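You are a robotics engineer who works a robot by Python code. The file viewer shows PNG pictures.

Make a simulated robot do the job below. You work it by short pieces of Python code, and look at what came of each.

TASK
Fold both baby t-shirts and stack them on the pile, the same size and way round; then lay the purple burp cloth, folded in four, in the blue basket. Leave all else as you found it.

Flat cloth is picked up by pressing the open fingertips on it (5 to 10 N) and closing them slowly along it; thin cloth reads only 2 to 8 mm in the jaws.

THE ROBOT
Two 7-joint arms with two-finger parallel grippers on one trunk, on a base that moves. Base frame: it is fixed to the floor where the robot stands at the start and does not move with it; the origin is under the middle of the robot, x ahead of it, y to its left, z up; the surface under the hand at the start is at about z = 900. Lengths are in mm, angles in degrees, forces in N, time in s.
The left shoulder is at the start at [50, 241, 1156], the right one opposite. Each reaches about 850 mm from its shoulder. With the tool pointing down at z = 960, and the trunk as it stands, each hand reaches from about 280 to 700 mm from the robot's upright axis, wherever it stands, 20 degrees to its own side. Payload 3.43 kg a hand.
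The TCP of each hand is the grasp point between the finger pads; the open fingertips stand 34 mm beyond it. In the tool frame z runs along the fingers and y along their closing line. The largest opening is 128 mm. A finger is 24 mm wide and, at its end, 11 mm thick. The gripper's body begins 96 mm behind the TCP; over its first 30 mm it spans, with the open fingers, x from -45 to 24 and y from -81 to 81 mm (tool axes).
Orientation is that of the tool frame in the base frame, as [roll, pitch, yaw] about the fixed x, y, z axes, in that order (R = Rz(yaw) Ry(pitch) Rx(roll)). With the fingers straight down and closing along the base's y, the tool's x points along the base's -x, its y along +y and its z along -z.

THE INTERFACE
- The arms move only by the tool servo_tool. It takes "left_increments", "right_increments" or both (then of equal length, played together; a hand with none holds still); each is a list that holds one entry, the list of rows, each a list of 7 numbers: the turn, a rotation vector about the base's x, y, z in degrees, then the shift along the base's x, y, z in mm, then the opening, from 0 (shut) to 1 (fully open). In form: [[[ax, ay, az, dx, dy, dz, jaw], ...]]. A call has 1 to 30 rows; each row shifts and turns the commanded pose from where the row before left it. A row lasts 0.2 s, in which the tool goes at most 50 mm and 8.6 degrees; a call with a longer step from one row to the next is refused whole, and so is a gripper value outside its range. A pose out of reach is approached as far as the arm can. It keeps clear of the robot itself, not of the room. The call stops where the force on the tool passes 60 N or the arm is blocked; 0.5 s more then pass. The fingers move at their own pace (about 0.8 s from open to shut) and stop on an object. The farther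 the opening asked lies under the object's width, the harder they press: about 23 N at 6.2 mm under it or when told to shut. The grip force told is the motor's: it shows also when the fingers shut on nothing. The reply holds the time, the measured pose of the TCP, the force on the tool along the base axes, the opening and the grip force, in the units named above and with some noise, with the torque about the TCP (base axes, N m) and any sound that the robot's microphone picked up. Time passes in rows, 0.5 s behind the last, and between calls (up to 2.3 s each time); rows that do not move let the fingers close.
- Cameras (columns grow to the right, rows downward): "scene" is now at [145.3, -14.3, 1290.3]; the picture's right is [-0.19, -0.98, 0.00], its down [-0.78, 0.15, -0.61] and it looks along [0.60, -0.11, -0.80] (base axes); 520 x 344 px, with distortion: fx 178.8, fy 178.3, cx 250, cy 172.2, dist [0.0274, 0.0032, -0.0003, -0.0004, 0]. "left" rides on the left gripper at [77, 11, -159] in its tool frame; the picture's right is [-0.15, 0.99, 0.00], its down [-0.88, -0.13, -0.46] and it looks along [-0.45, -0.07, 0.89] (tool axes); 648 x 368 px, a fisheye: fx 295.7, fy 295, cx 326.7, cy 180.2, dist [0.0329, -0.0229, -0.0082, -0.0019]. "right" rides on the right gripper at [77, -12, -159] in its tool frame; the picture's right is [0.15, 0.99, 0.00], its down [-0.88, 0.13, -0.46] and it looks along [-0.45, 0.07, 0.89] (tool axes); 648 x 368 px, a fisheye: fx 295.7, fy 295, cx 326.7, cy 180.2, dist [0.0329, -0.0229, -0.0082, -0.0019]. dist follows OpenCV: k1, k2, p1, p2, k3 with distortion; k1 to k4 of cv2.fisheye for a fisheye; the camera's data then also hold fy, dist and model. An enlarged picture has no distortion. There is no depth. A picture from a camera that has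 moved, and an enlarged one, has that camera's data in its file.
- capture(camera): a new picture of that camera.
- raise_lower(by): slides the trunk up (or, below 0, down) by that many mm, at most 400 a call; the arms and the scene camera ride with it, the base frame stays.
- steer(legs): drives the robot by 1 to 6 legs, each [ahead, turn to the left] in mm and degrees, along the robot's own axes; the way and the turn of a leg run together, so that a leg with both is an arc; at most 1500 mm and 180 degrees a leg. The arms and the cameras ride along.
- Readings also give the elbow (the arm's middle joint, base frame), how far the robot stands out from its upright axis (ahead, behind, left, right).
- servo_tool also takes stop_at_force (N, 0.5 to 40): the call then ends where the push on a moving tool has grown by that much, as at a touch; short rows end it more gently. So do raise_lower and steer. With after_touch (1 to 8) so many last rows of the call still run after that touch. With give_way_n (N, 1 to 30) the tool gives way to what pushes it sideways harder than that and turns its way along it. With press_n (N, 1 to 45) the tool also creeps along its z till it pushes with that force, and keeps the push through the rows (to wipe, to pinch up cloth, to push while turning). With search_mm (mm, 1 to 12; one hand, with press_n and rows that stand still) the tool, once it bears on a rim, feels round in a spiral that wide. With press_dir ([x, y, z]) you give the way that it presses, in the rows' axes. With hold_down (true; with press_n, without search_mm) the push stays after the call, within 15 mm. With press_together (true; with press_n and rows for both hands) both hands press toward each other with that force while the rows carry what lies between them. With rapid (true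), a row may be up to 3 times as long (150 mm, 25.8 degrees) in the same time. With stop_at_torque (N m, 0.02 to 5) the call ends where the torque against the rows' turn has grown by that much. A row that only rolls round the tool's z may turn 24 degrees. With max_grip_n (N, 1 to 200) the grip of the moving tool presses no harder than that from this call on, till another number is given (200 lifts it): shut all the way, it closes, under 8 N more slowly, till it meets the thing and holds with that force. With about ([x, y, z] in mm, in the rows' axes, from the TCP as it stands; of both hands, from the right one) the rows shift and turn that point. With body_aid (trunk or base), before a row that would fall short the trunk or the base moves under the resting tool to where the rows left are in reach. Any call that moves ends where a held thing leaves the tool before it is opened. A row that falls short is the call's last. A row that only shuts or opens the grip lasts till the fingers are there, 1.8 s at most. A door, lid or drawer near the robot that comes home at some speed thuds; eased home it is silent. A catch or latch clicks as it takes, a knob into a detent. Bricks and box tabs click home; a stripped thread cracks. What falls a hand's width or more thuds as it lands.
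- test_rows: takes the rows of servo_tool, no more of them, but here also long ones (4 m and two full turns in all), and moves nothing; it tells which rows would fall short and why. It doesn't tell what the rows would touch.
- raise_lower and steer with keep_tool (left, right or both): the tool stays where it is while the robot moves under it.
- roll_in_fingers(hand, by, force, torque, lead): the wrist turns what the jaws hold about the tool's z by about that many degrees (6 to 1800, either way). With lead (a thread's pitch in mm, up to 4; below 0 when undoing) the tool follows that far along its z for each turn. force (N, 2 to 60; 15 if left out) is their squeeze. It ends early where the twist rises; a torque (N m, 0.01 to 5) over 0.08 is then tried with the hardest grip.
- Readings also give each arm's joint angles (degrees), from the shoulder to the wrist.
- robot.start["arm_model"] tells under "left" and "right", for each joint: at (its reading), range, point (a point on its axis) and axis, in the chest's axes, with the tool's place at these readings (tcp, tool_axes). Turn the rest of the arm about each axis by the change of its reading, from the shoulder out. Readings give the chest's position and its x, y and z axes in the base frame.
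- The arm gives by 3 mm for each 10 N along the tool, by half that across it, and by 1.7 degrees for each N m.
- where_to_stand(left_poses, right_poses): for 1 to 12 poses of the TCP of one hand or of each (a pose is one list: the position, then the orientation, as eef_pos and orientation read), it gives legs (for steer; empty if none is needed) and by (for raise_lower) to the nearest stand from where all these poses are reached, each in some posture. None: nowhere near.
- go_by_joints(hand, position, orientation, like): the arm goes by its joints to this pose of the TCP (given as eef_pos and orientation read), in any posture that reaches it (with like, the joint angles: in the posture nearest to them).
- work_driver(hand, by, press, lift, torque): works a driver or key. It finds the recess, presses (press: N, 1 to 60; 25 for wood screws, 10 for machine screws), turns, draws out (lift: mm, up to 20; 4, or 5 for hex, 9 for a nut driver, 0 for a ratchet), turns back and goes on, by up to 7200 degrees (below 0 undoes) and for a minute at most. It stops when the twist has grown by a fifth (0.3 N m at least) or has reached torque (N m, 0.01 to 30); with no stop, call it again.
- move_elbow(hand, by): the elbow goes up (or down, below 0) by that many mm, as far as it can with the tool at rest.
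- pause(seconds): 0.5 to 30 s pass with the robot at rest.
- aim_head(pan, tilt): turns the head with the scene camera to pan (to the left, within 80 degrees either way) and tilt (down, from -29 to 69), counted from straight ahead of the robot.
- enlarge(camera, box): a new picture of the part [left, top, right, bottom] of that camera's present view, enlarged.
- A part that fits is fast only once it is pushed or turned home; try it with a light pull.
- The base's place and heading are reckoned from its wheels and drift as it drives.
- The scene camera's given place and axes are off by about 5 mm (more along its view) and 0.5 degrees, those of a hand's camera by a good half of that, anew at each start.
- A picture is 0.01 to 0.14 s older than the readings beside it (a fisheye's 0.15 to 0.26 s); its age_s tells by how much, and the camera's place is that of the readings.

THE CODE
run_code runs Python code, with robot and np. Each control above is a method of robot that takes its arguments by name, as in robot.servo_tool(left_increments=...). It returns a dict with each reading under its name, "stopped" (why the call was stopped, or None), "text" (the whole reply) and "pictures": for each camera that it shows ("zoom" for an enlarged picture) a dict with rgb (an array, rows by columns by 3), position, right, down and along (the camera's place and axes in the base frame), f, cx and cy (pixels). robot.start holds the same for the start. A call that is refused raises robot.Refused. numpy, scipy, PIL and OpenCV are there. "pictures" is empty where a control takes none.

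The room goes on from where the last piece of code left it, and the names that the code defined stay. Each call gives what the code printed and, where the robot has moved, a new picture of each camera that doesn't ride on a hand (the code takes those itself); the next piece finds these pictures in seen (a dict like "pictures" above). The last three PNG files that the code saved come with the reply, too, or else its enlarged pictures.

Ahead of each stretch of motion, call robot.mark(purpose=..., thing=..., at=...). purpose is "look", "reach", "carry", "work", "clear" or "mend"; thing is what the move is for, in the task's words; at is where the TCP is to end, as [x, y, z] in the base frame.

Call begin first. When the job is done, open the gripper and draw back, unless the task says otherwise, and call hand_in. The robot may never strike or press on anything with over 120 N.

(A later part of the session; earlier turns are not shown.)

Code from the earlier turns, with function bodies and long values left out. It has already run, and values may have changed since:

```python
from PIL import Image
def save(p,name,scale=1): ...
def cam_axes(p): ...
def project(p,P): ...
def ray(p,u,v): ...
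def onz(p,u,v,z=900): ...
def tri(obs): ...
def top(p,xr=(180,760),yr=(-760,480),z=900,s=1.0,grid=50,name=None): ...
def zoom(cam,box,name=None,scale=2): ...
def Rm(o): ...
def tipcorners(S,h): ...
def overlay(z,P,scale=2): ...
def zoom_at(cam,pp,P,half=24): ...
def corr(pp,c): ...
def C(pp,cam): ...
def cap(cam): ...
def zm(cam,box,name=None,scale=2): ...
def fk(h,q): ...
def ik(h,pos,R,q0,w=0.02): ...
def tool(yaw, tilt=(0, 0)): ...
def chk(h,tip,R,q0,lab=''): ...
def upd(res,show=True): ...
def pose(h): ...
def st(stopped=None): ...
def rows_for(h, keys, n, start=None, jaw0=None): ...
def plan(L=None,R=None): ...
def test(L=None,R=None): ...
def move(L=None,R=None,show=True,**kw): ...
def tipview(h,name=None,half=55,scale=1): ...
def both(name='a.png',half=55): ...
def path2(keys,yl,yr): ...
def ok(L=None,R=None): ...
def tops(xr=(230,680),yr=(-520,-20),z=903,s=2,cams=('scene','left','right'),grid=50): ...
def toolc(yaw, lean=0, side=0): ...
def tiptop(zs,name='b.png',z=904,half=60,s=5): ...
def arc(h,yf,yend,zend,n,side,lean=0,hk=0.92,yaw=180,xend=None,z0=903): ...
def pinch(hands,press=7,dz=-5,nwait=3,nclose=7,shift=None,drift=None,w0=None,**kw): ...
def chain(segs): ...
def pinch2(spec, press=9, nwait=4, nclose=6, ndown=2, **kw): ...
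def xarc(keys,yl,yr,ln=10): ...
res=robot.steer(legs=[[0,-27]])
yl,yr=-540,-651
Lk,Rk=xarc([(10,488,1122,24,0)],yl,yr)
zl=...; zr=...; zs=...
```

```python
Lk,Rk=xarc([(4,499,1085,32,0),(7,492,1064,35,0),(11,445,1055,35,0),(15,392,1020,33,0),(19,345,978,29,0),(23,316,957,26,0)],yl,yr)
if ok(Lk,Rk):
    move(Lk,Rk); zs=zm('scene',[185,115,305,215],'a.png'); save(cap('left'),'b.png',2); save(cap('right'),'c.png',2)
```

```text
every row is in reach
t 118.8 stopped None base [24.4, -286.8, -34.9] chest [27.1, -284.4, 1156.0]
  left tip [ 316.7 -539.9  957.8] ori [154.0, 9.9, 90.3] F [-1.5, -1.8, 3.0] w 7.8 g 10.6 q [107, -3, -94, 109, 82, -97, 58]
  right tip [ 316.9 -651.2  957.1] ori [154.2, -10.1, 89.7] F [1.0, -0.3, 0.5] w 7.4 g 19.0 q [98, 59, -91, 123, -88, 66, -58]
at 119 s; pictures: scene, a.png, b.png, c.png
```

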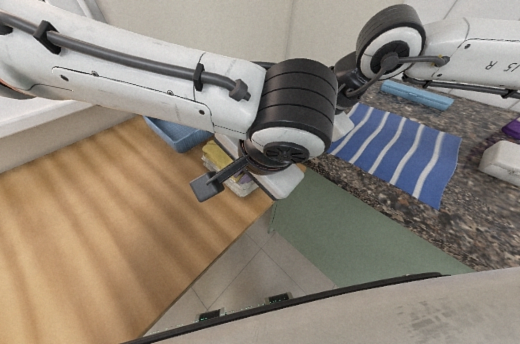

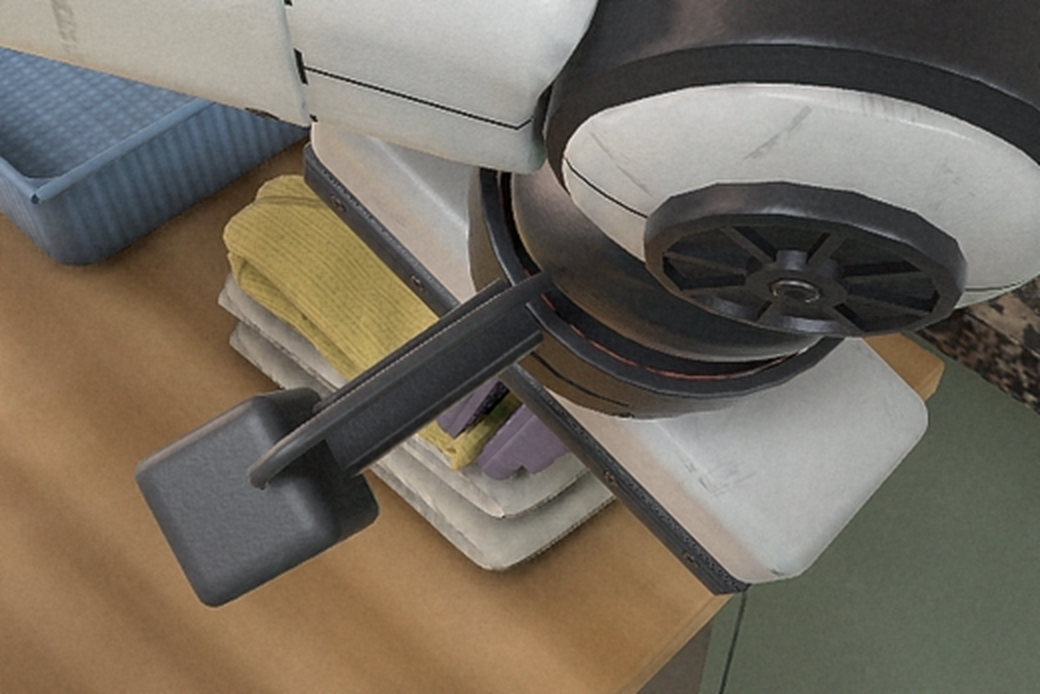

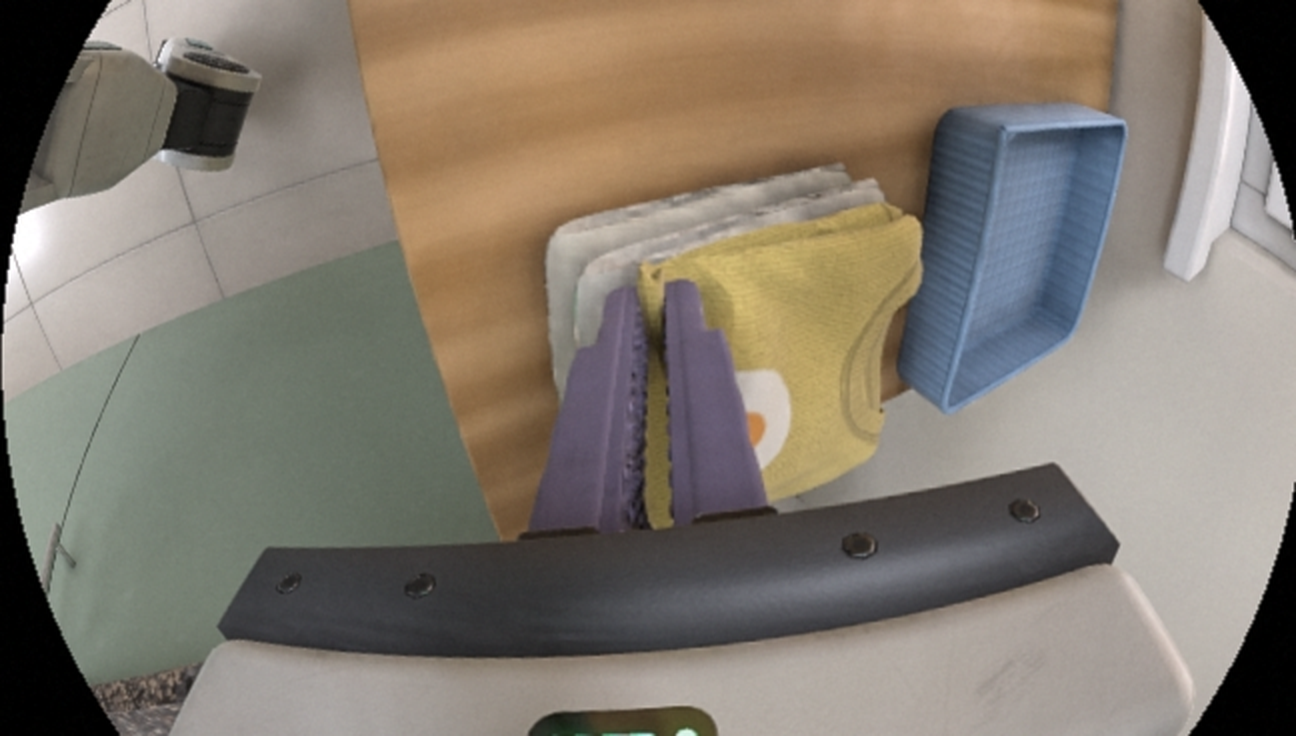

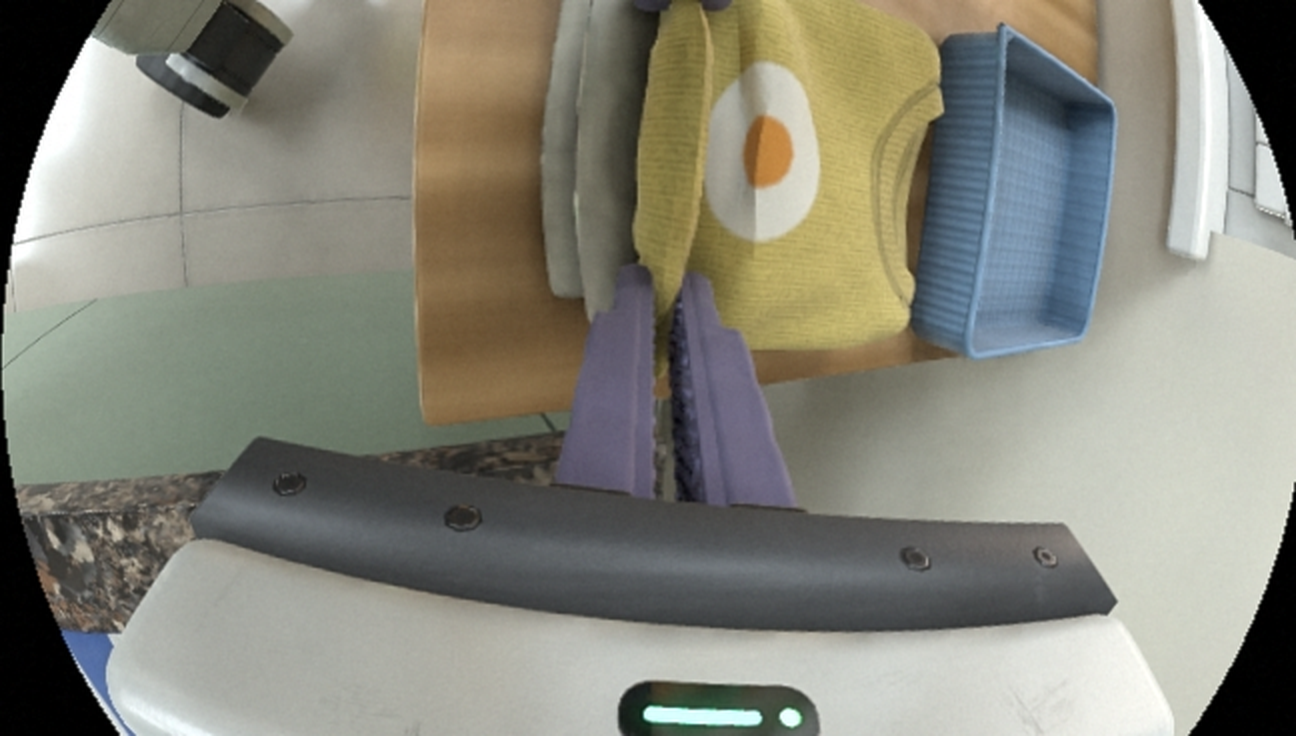

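```python
zl=zm('left',[260,70,480,270],'a.png',1.5); zr=zm('right',[260,0,490,190],'b.png',1.5)
i1=top(zl,xr=(260,520),yr=(-700,-480),z=950,s=3,grid=20); i2=top(zr,xr=(260,520),yr=(-700,-480),z=950,s=3,grid=20); Image.fromarray(np.hstack([i1,i2])).save('c.png')
```

```text
at 119 s; pictures: a.png, b.png, c.png
```

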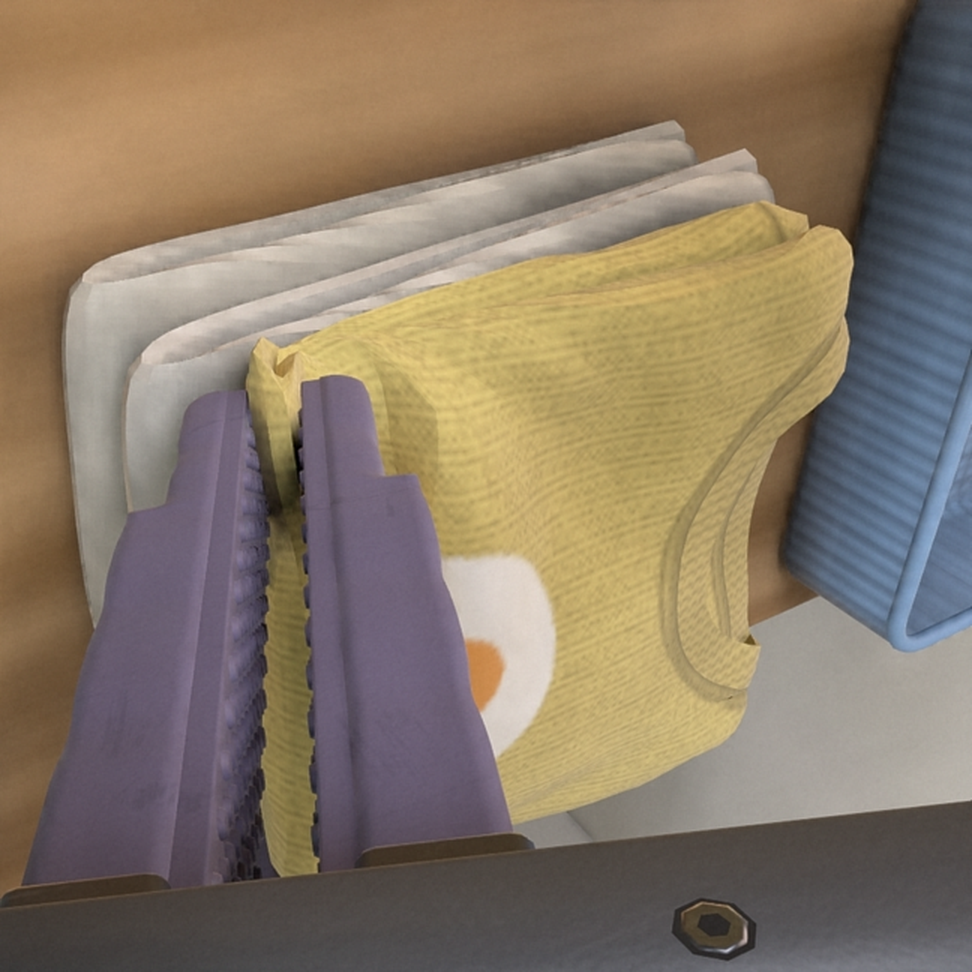

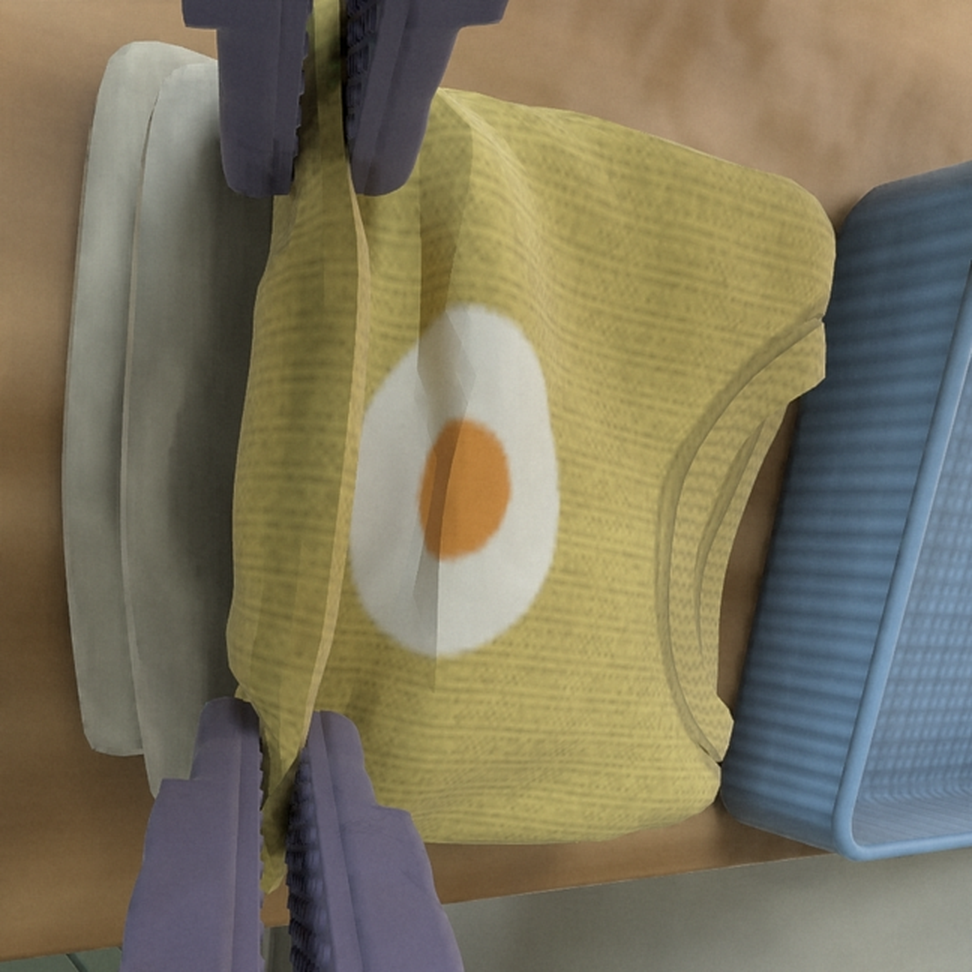

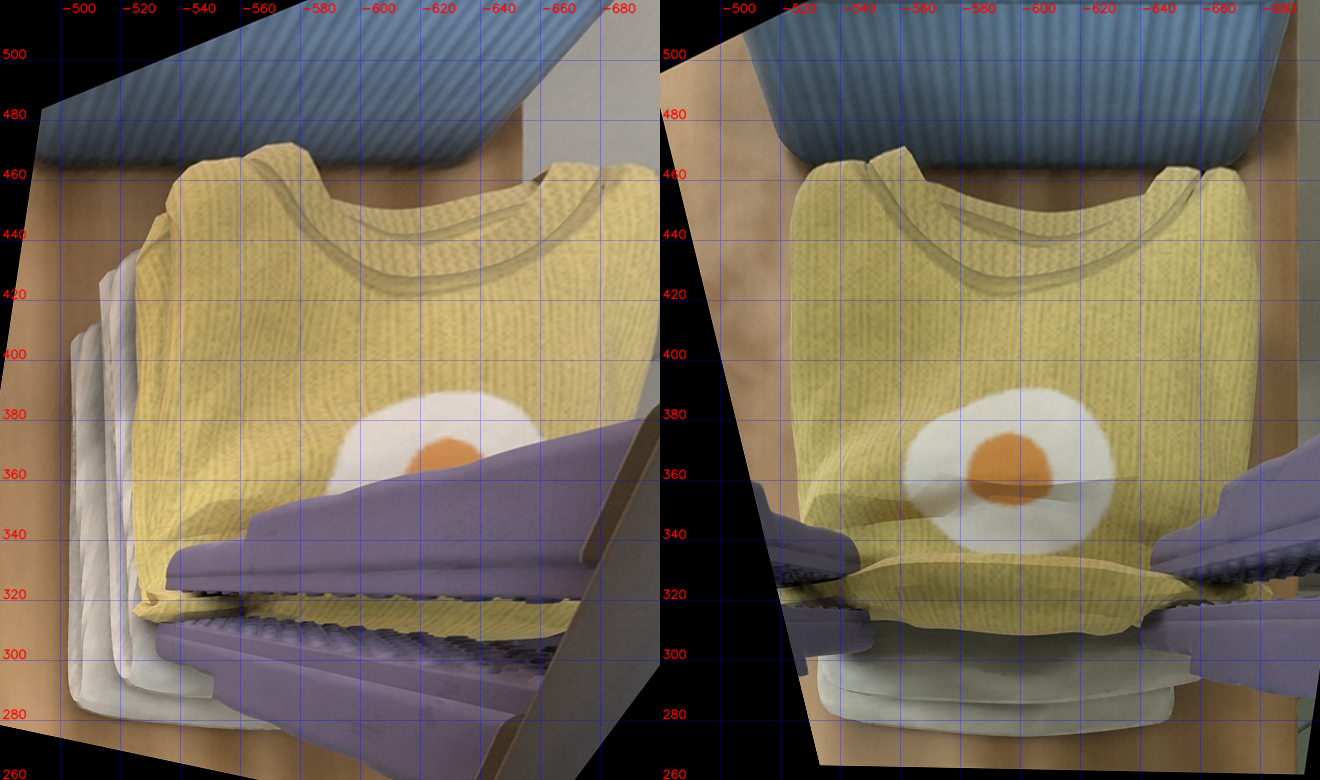

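```python
Lk,Rk=xarc([(2,312,953,26,0),(6,305,955,24,28),(10,280,975,18,28),(15,300,1070,5,30)],yl,yr)
Lk[-1]=(15,[330,-470,1070],toolc(90,5,5),30); Rk[-1]=(15,[300,-660,1070],toolc(90,-5,5),30)
if ok(Lk,Rk):
    robot.mark(purpose='clear',thing='yellow baby t-shirt',at=[330,-470,1104])
    move(Lk,Rk); zl=zm('left',[250,130,450,290],'a.png',1.5); zr=zm('right',[260,30,490,240],'b.png',1.5)
```

```text
every row is in reach
t 122.2 stopped None base [24.3, -286.8, -34.9] chest [27.0, -284.6, 1155.8]
  left tip [ 329.5 -470.2 1069.9] ori [175.4, 5.2, 89.9] F [-1.9, 0.0, 1.3] w 28.3 g 0.1 q [112, 19, -78, 108, 109, -100, 38]
  right tip [ 299.6 -660.  1069.9] ori [175.0, -5.0, 90.0] F [-1.0, 0.8, -0.4] w 28.3 g 0.2 q [113, 41, -87, 99, -67, 98, -63]
at 122 s; pictures: scene, a.png, b.png
```

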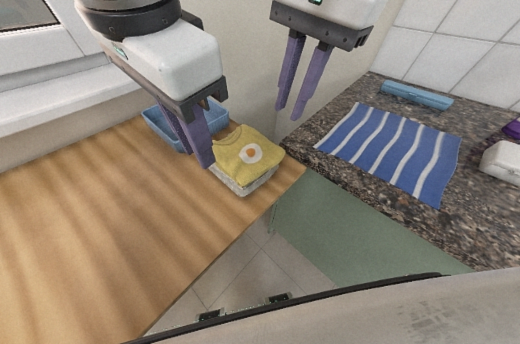

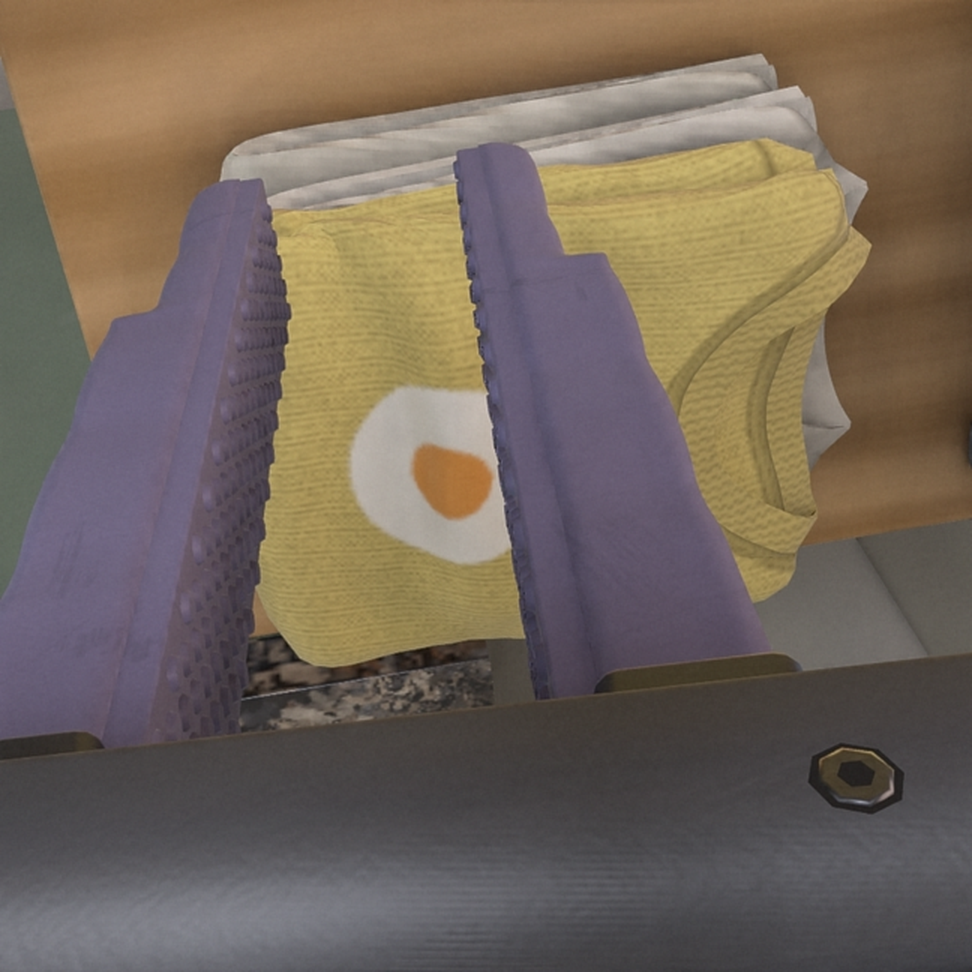

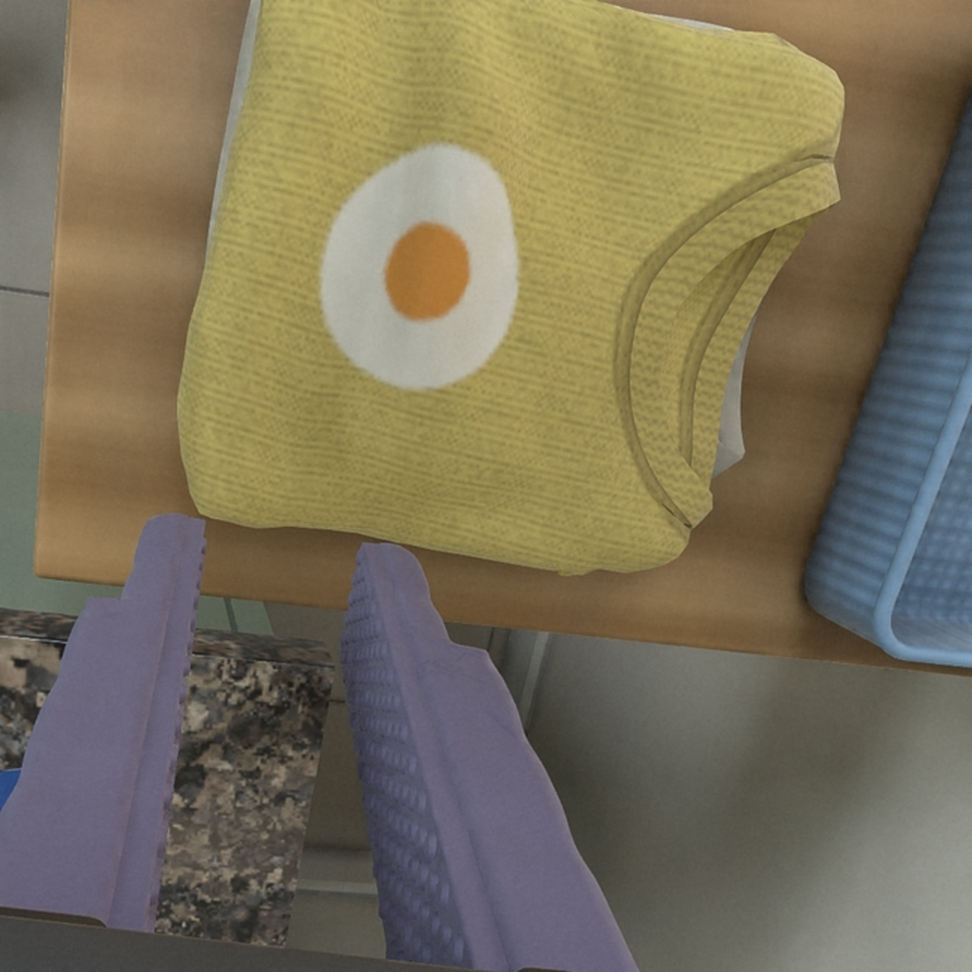

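```python
zs=zm('scene',[200,115,295,205],'a.png'); zr2=zm('right',[260,0,490,200])
print('print',tri([(zl,452/1.5,481/1.5),(zr,427/1.5,271/1.5)]),'tipL',tri([(zl,871/1.5,245/1.5),(zr,840/1.5,202/1.5)]),'tipR',tri([(zl,816/1.5,515/1.5),(zr,711/1.5,492/1.5)]))
top(zr2,xr=(260,520),yr=(-700,-480),z=958,s=3,grid=20,name='b.png');
```

```text
print (array([ 341.14, -598.49,  979.24]), [0.08156818884329049, 0.08156818884314734]) tipL (array([ 463.8 , -563.61,  952.67]), [0.25475437889663244, 0.2547543788968043]) tipR (array([ 447.57, -648.12,  961.58]), [1.5185032671175445, 1.5185032671176146])
at 122 s; pictures: a.png, b.png
```

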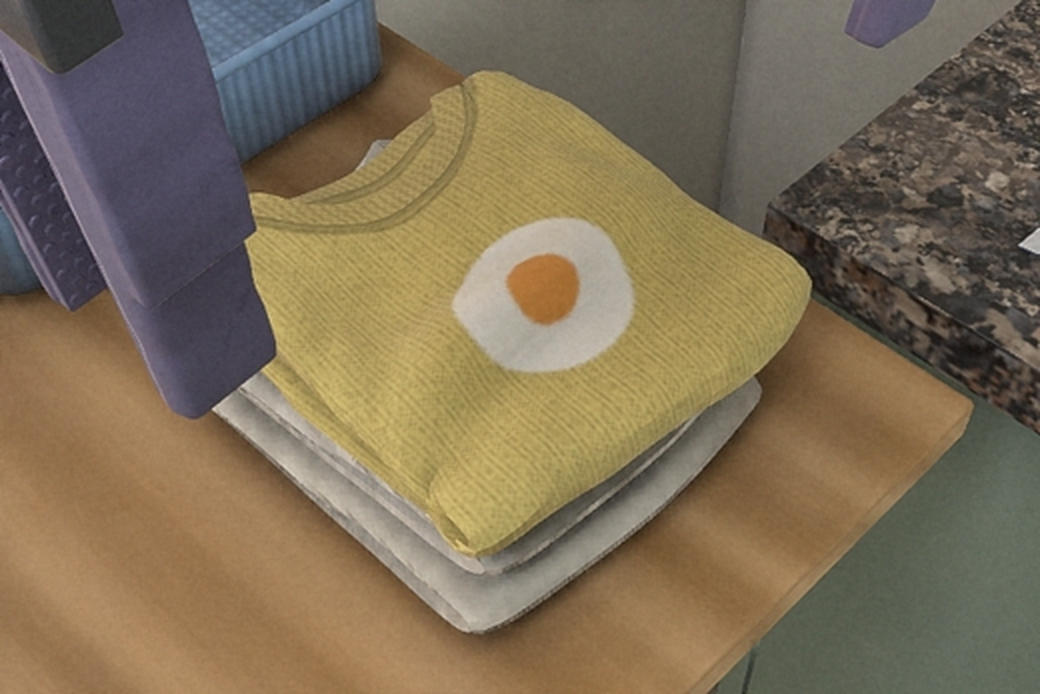

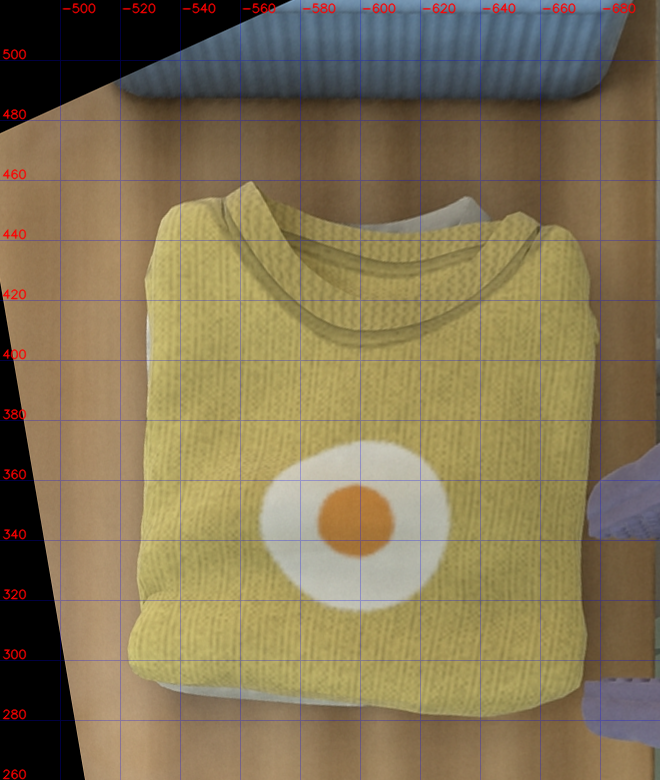

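```python
robot.mark(purpose='reach',thing='green baby t-shirt',at=[560,120,1080])
res=robot.steer(legs=[[0,35]]); upd(res)
res=robot.aim_head(pan=4,tilt=52.7); upd(res,False)
Ps=cap('scene'); print(Ps['position'],Ps['along'])
c=project(Ps,[630,200,915]); print(c)
gs=zm('scene',[c[0]-50,c[1]-33,c[0]+50,c[1]+33],'a.png')
top(Ps,xr=(180,820),yr=(-800,400),z=903,name='b.png');
```

```text
t 124.3 stopped None base [24.3, -287.5, -0.8] chest [26.9, -284.8, 1155.9]
  left tip [ 381.8 -269.2 1069.6] ori [175.3, 5.2, 124.0] F [-0.9, -0.4, 1.3] w 28.3 g 0.1 q [112, 19, -78, 108, 109, -100, 38]
  right tip [ 463. -444. 1070.] ori [174.8, -5.1, 124.5] F [-0.6, 0.2, 0.0] w 28.3 g 0.0 q [113, 41, -87, 99, -67, 98, -64]
[ 176.33 -286.15 1285.63] [ 0.6   0.03 -0.8 ]
[104.62 123.71]
at 125 s; pictures: scene, a.png, b.png
```

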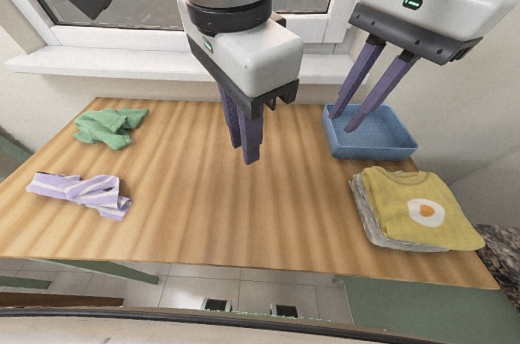

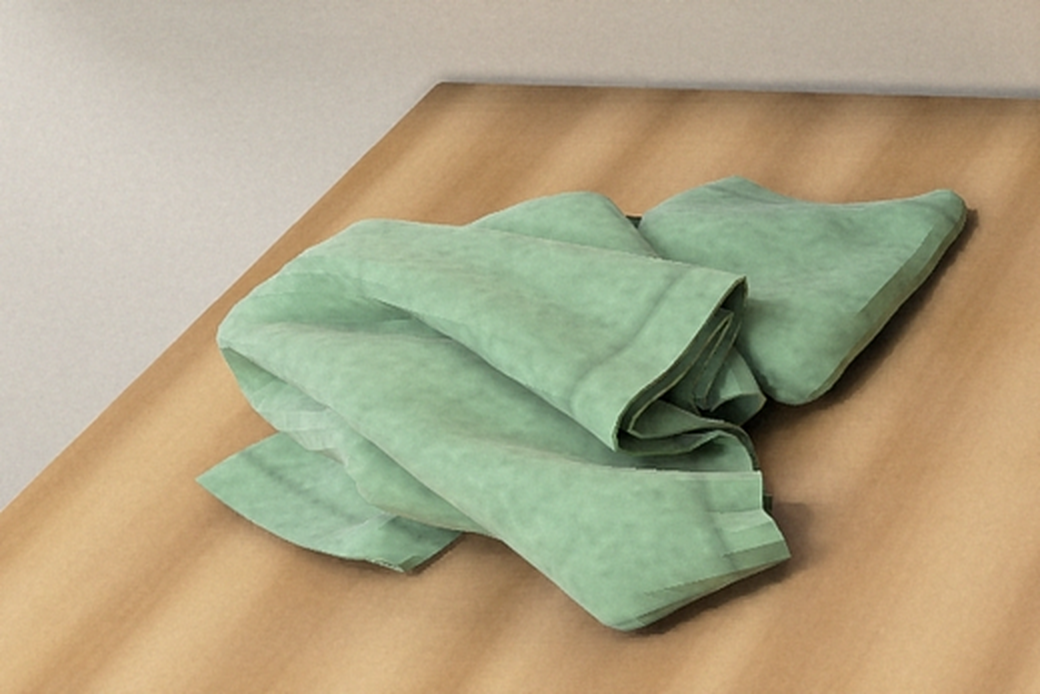

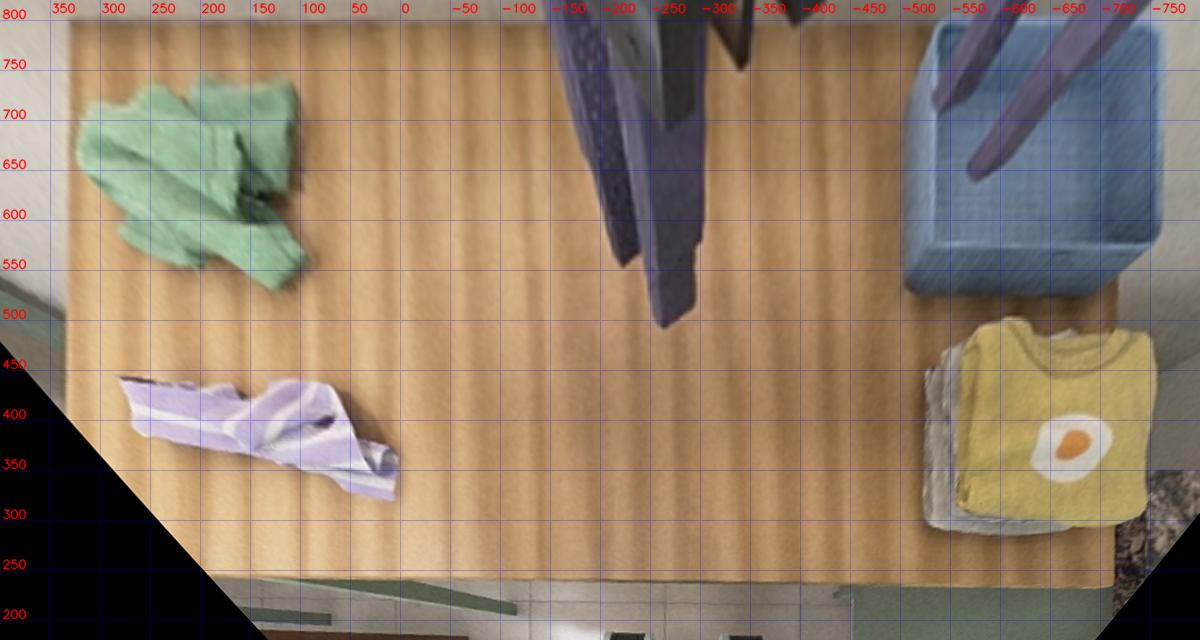

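```python
Lk=[(14,[585,185,1030],toolc(195,12),32)]
Rk=[(14,[440,-430,1070],toolc(110,0),32)]
if ok(Lk,None):
    move(Lk,None); Lc=cap('left'); c=project(Lc,[640,200,915]); print(c); save(Lc,'a.png',2)
    gl=zm('left',[c[0]-95,c[1]-95,c[0]+95,c[1]+95],'b.png',2)
```

```text
every row is in reach
t 128.7 stopped None base [24.4, -287.4, -0.7] chest [27.0, -284.6, 1156.5]
  left tip [ 585.   185.3 1030.3] ori [-179.8, 12.0, -165.0] F [-0.7, -1.5, 0.3] w 31.3 g 0.2 q [105, 61, -86, 72, 86, -97, 26]
  right tip [ 463.1 -443.4 1069.7] ori [174.8, -5.1, 124.5] F [-0.4, -0.1, -0.8] w 28.3 g 0.0 q [113, 41, -87, 99, -67, 98, -64]
[331.82 140.49]
at 129 s; pictures: scene, a.png, b.png
```

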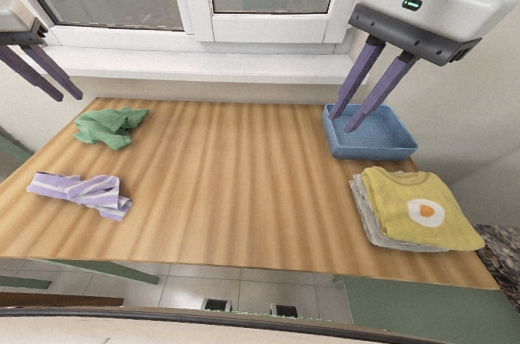

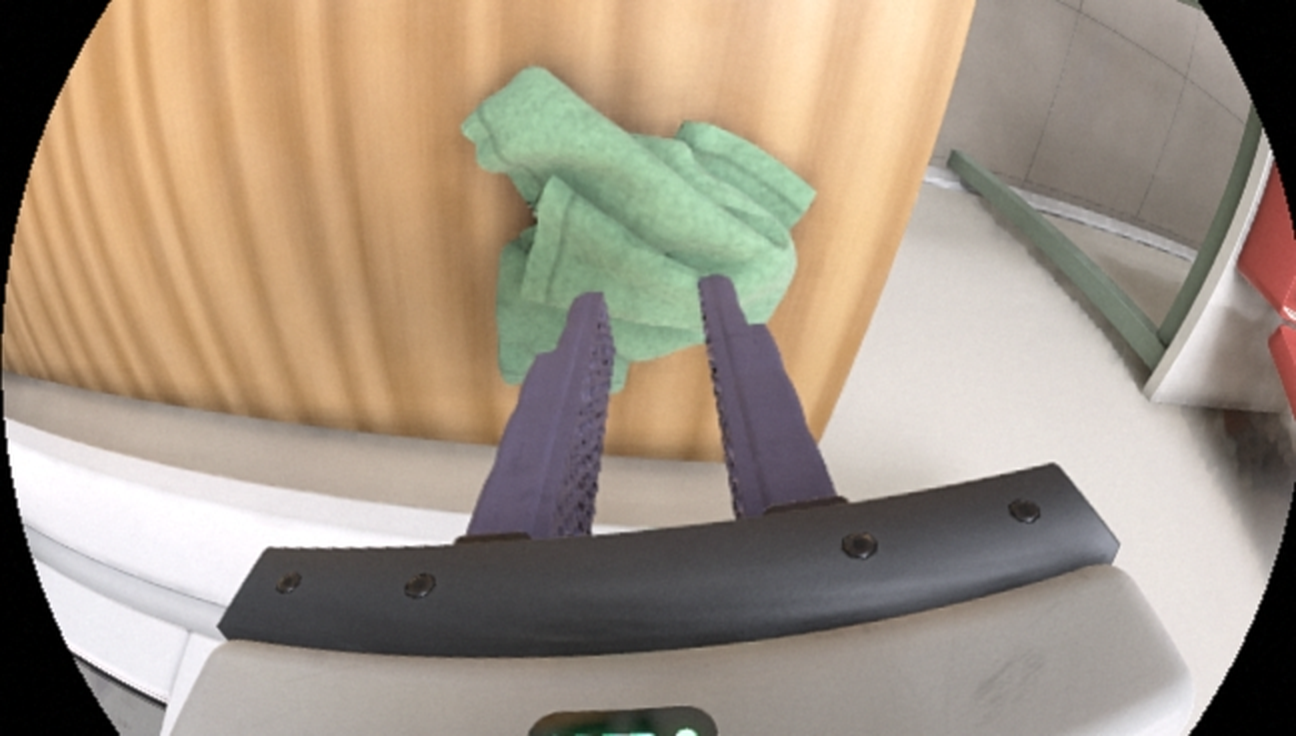

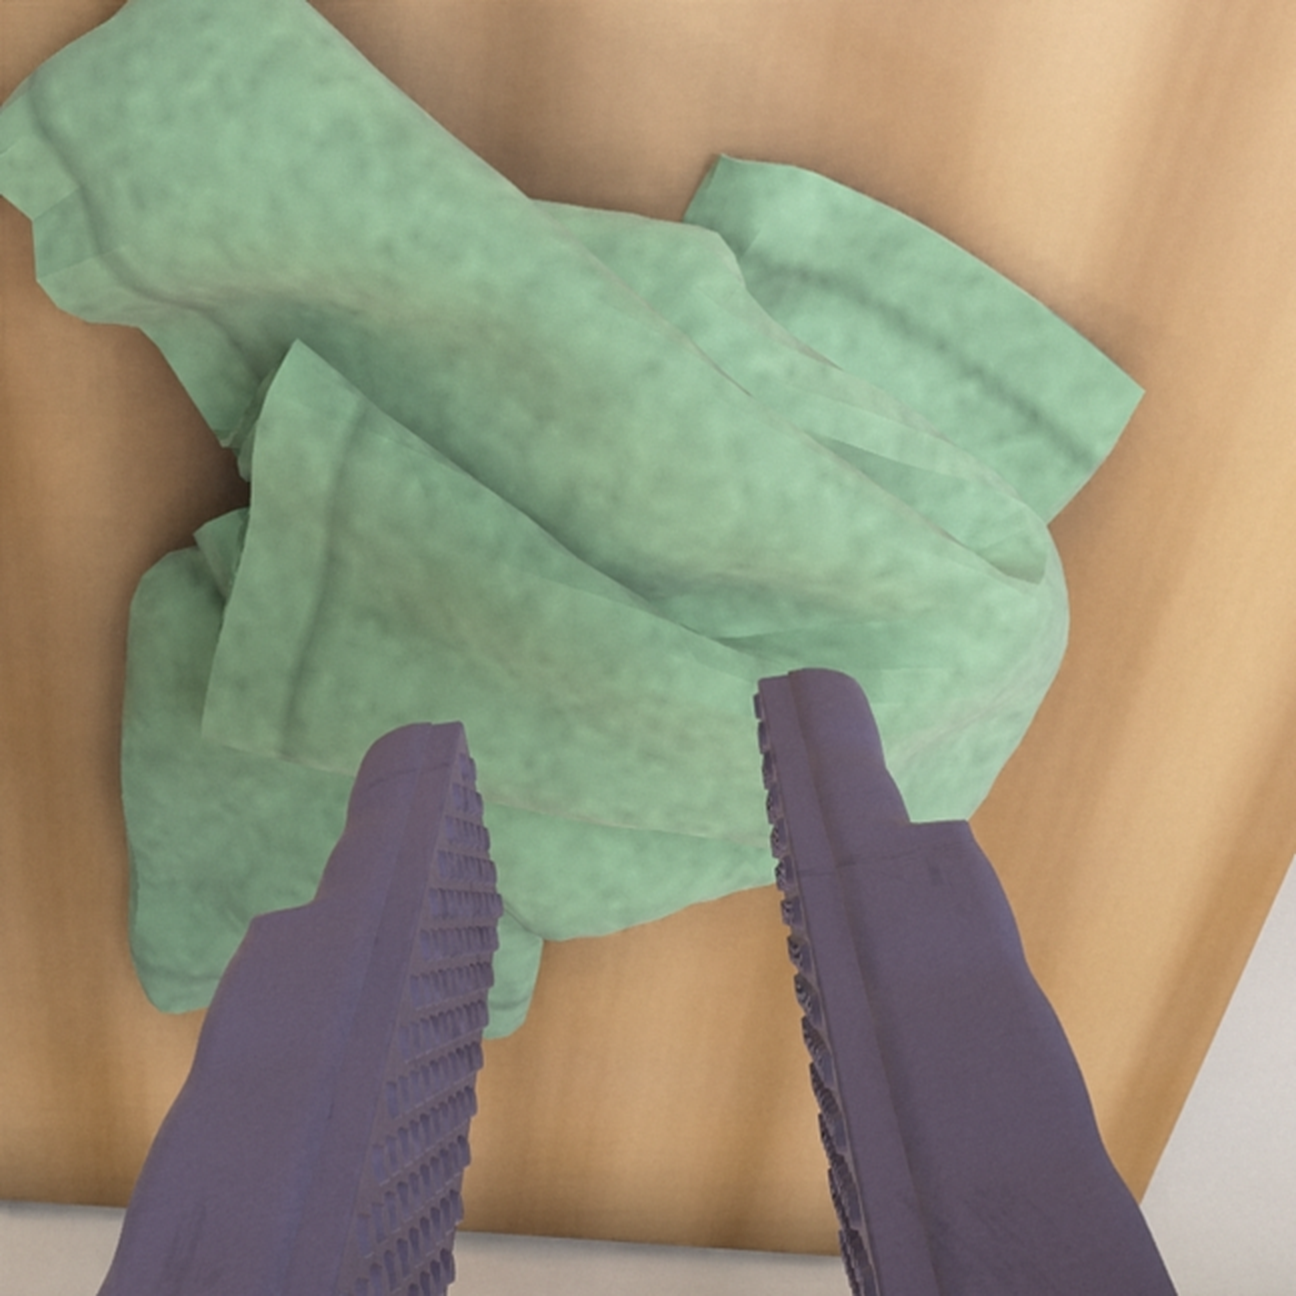

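```python
print('near',tri([(gs,617/2,448/2),(gl,297/2,340/2)]),'far',tri([(gs,745/2,277/2),(gl,202/2,738/2)]),'cuff',tri([(gs,195/2,481/2),(gl,1143/2,390/2)]))
top(gl,xr=(520,760),yr=(80,320),z=930,s=4,grid=20,name='a.png');
```

```text
near (array([578.31, 136.55, 924.36]), [0.5796653829662793, 0.5796653829662167]) far (array([644.43, 122.54, 936.09]), [0.4074923553123925, 0.4074923553123882]) cuff (array([579.22, 277.2 , 905.68]), [0.6349334446901405, 0.6349334446900343])
at 129 s; pictures: a.png
```

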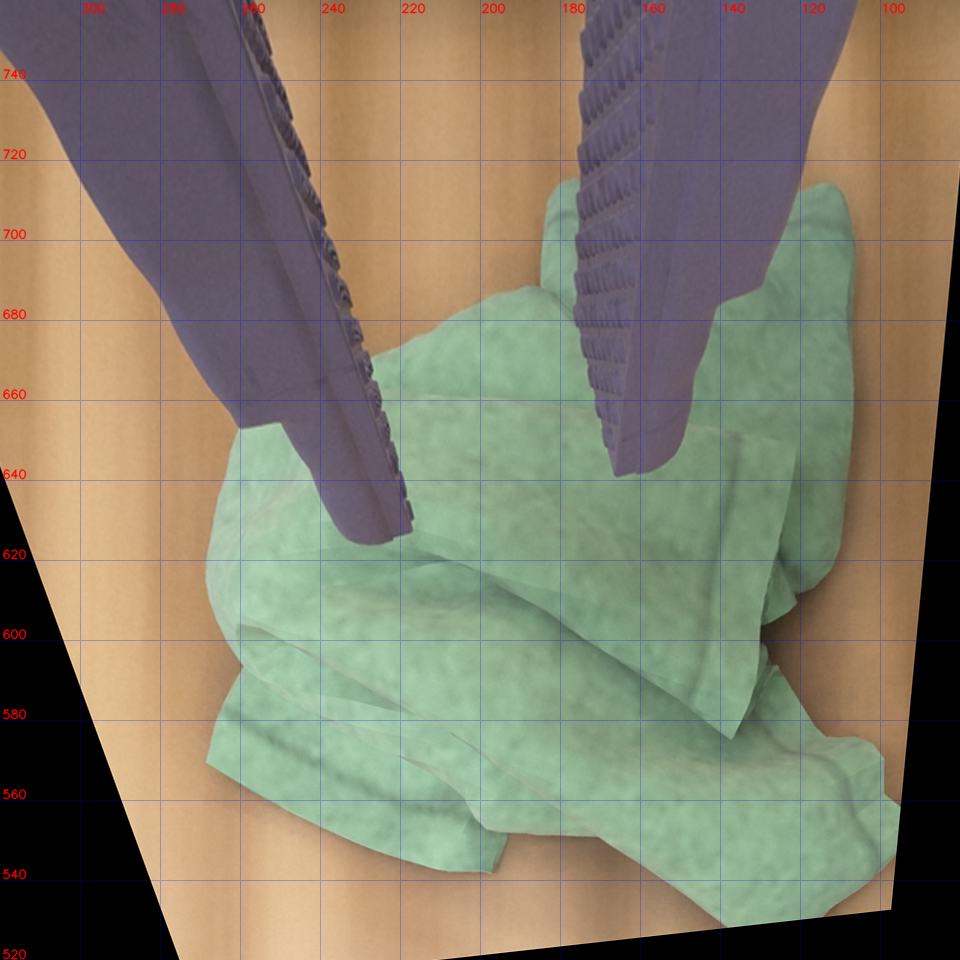

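```python
RG=toolc(172,4)
Lk=[(6,[606,151,960],RG,34),(9,[608,148,934],RG,34)]
if ok(Lk,None):
    robot.mark(purpose='reach',thing='green baby t-shirt',at=[606,148,950])
    move(Lk,None,show=False)
    res=pinch2({'left':([608,148,919],RG)},ndown=3,nclose=5,press=5,nwait=3)
    tipview('left','a.png',half=90,scale=1.5); c=project(cap('scene'),[630,200,915]); zm('scene',[c[0]-50,c[1]-33,c[0]+50,c[1]+33],'b.png')
```

```text
every row is in reach
t 140.3 stopped None base [24.4, -287.4, -0.7] chest [26.7, -284.7, 1156.5]
  left tip [608.1 147.7 912.8] ori [179.9, 4.4, 172.1] F [-1.7, 0.5, 4.8] w 6.9 g 2.7 q [91, 52, -86, 62, 88, -90, 3]
  right tip [ 462.8 -443.5 1070. ] ori [174.8, -5.1, 124.5] F [-0.7, -0.1, -0.6] w 28.3 g 0.0 q [113, 41, -87, 99, -67, 98, -64]
at 141 s; pictures: scene, a.png, b.png
```

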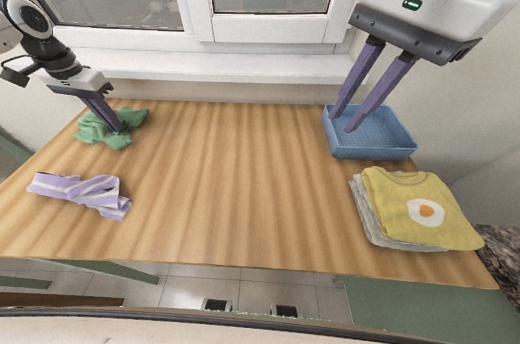

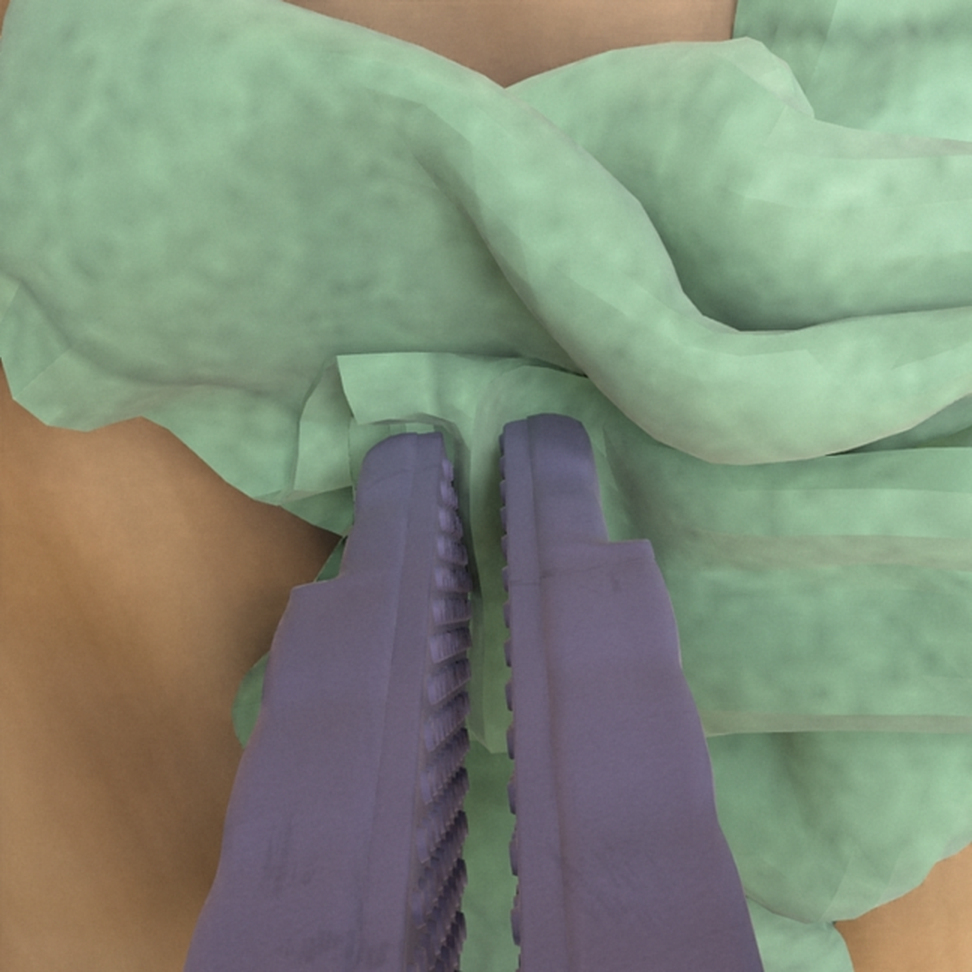

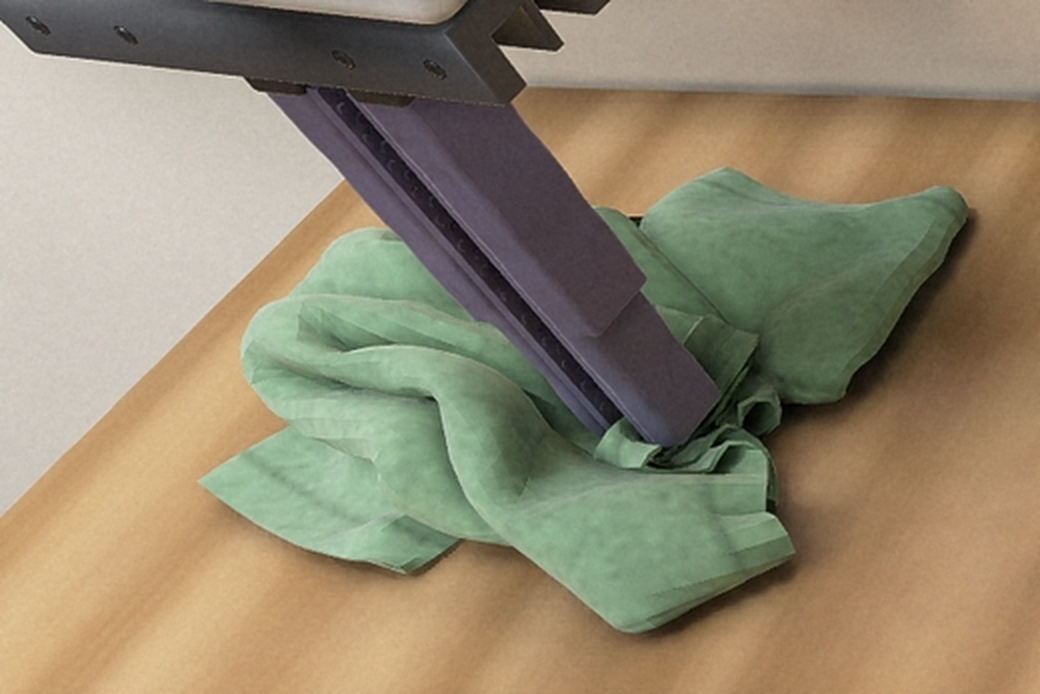

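```python
Lk=[(3,[606,150,950],RG,0),(14,[590,130,1235],toolc(170,28),0),(24,[620,-190,1300],toolc(150,35,15),0)]
if ok(Lk,None):
    robot.mark(purpose='carry',thing='green baby t-shirt',at=[600,-190,1325])
    move(Lk,None); zs=zm('scene',[120,0,360,170],'a.png'); save(cap('left'),'b.png',2); save(cap('right'),'c.png',2)
```

```text
every row is in reach
t 146.1 stopped None base [24.4, -287.4, -0.7] chest [27.0, -284.5, 1155.7]
  left tip [ 620.5 -189.8 1298.6] ori [165.1, 34.8, 149.7] F [-1.0, -1.9, 0.3] w 4.1 g 23.2 q [125, 18, -75, 66, 84, -100, 23]
  right tip [ 463.2 -443.3 1069.9] ori [174.8, -5.1, 124.5] F [-0.6, -0.3, -0.3] w 28.3 g 0.0 q [113, 41, -87, 99, -67, 98, -64]
at 147 s; pictures: scene, a.png, b.png, c.png
```

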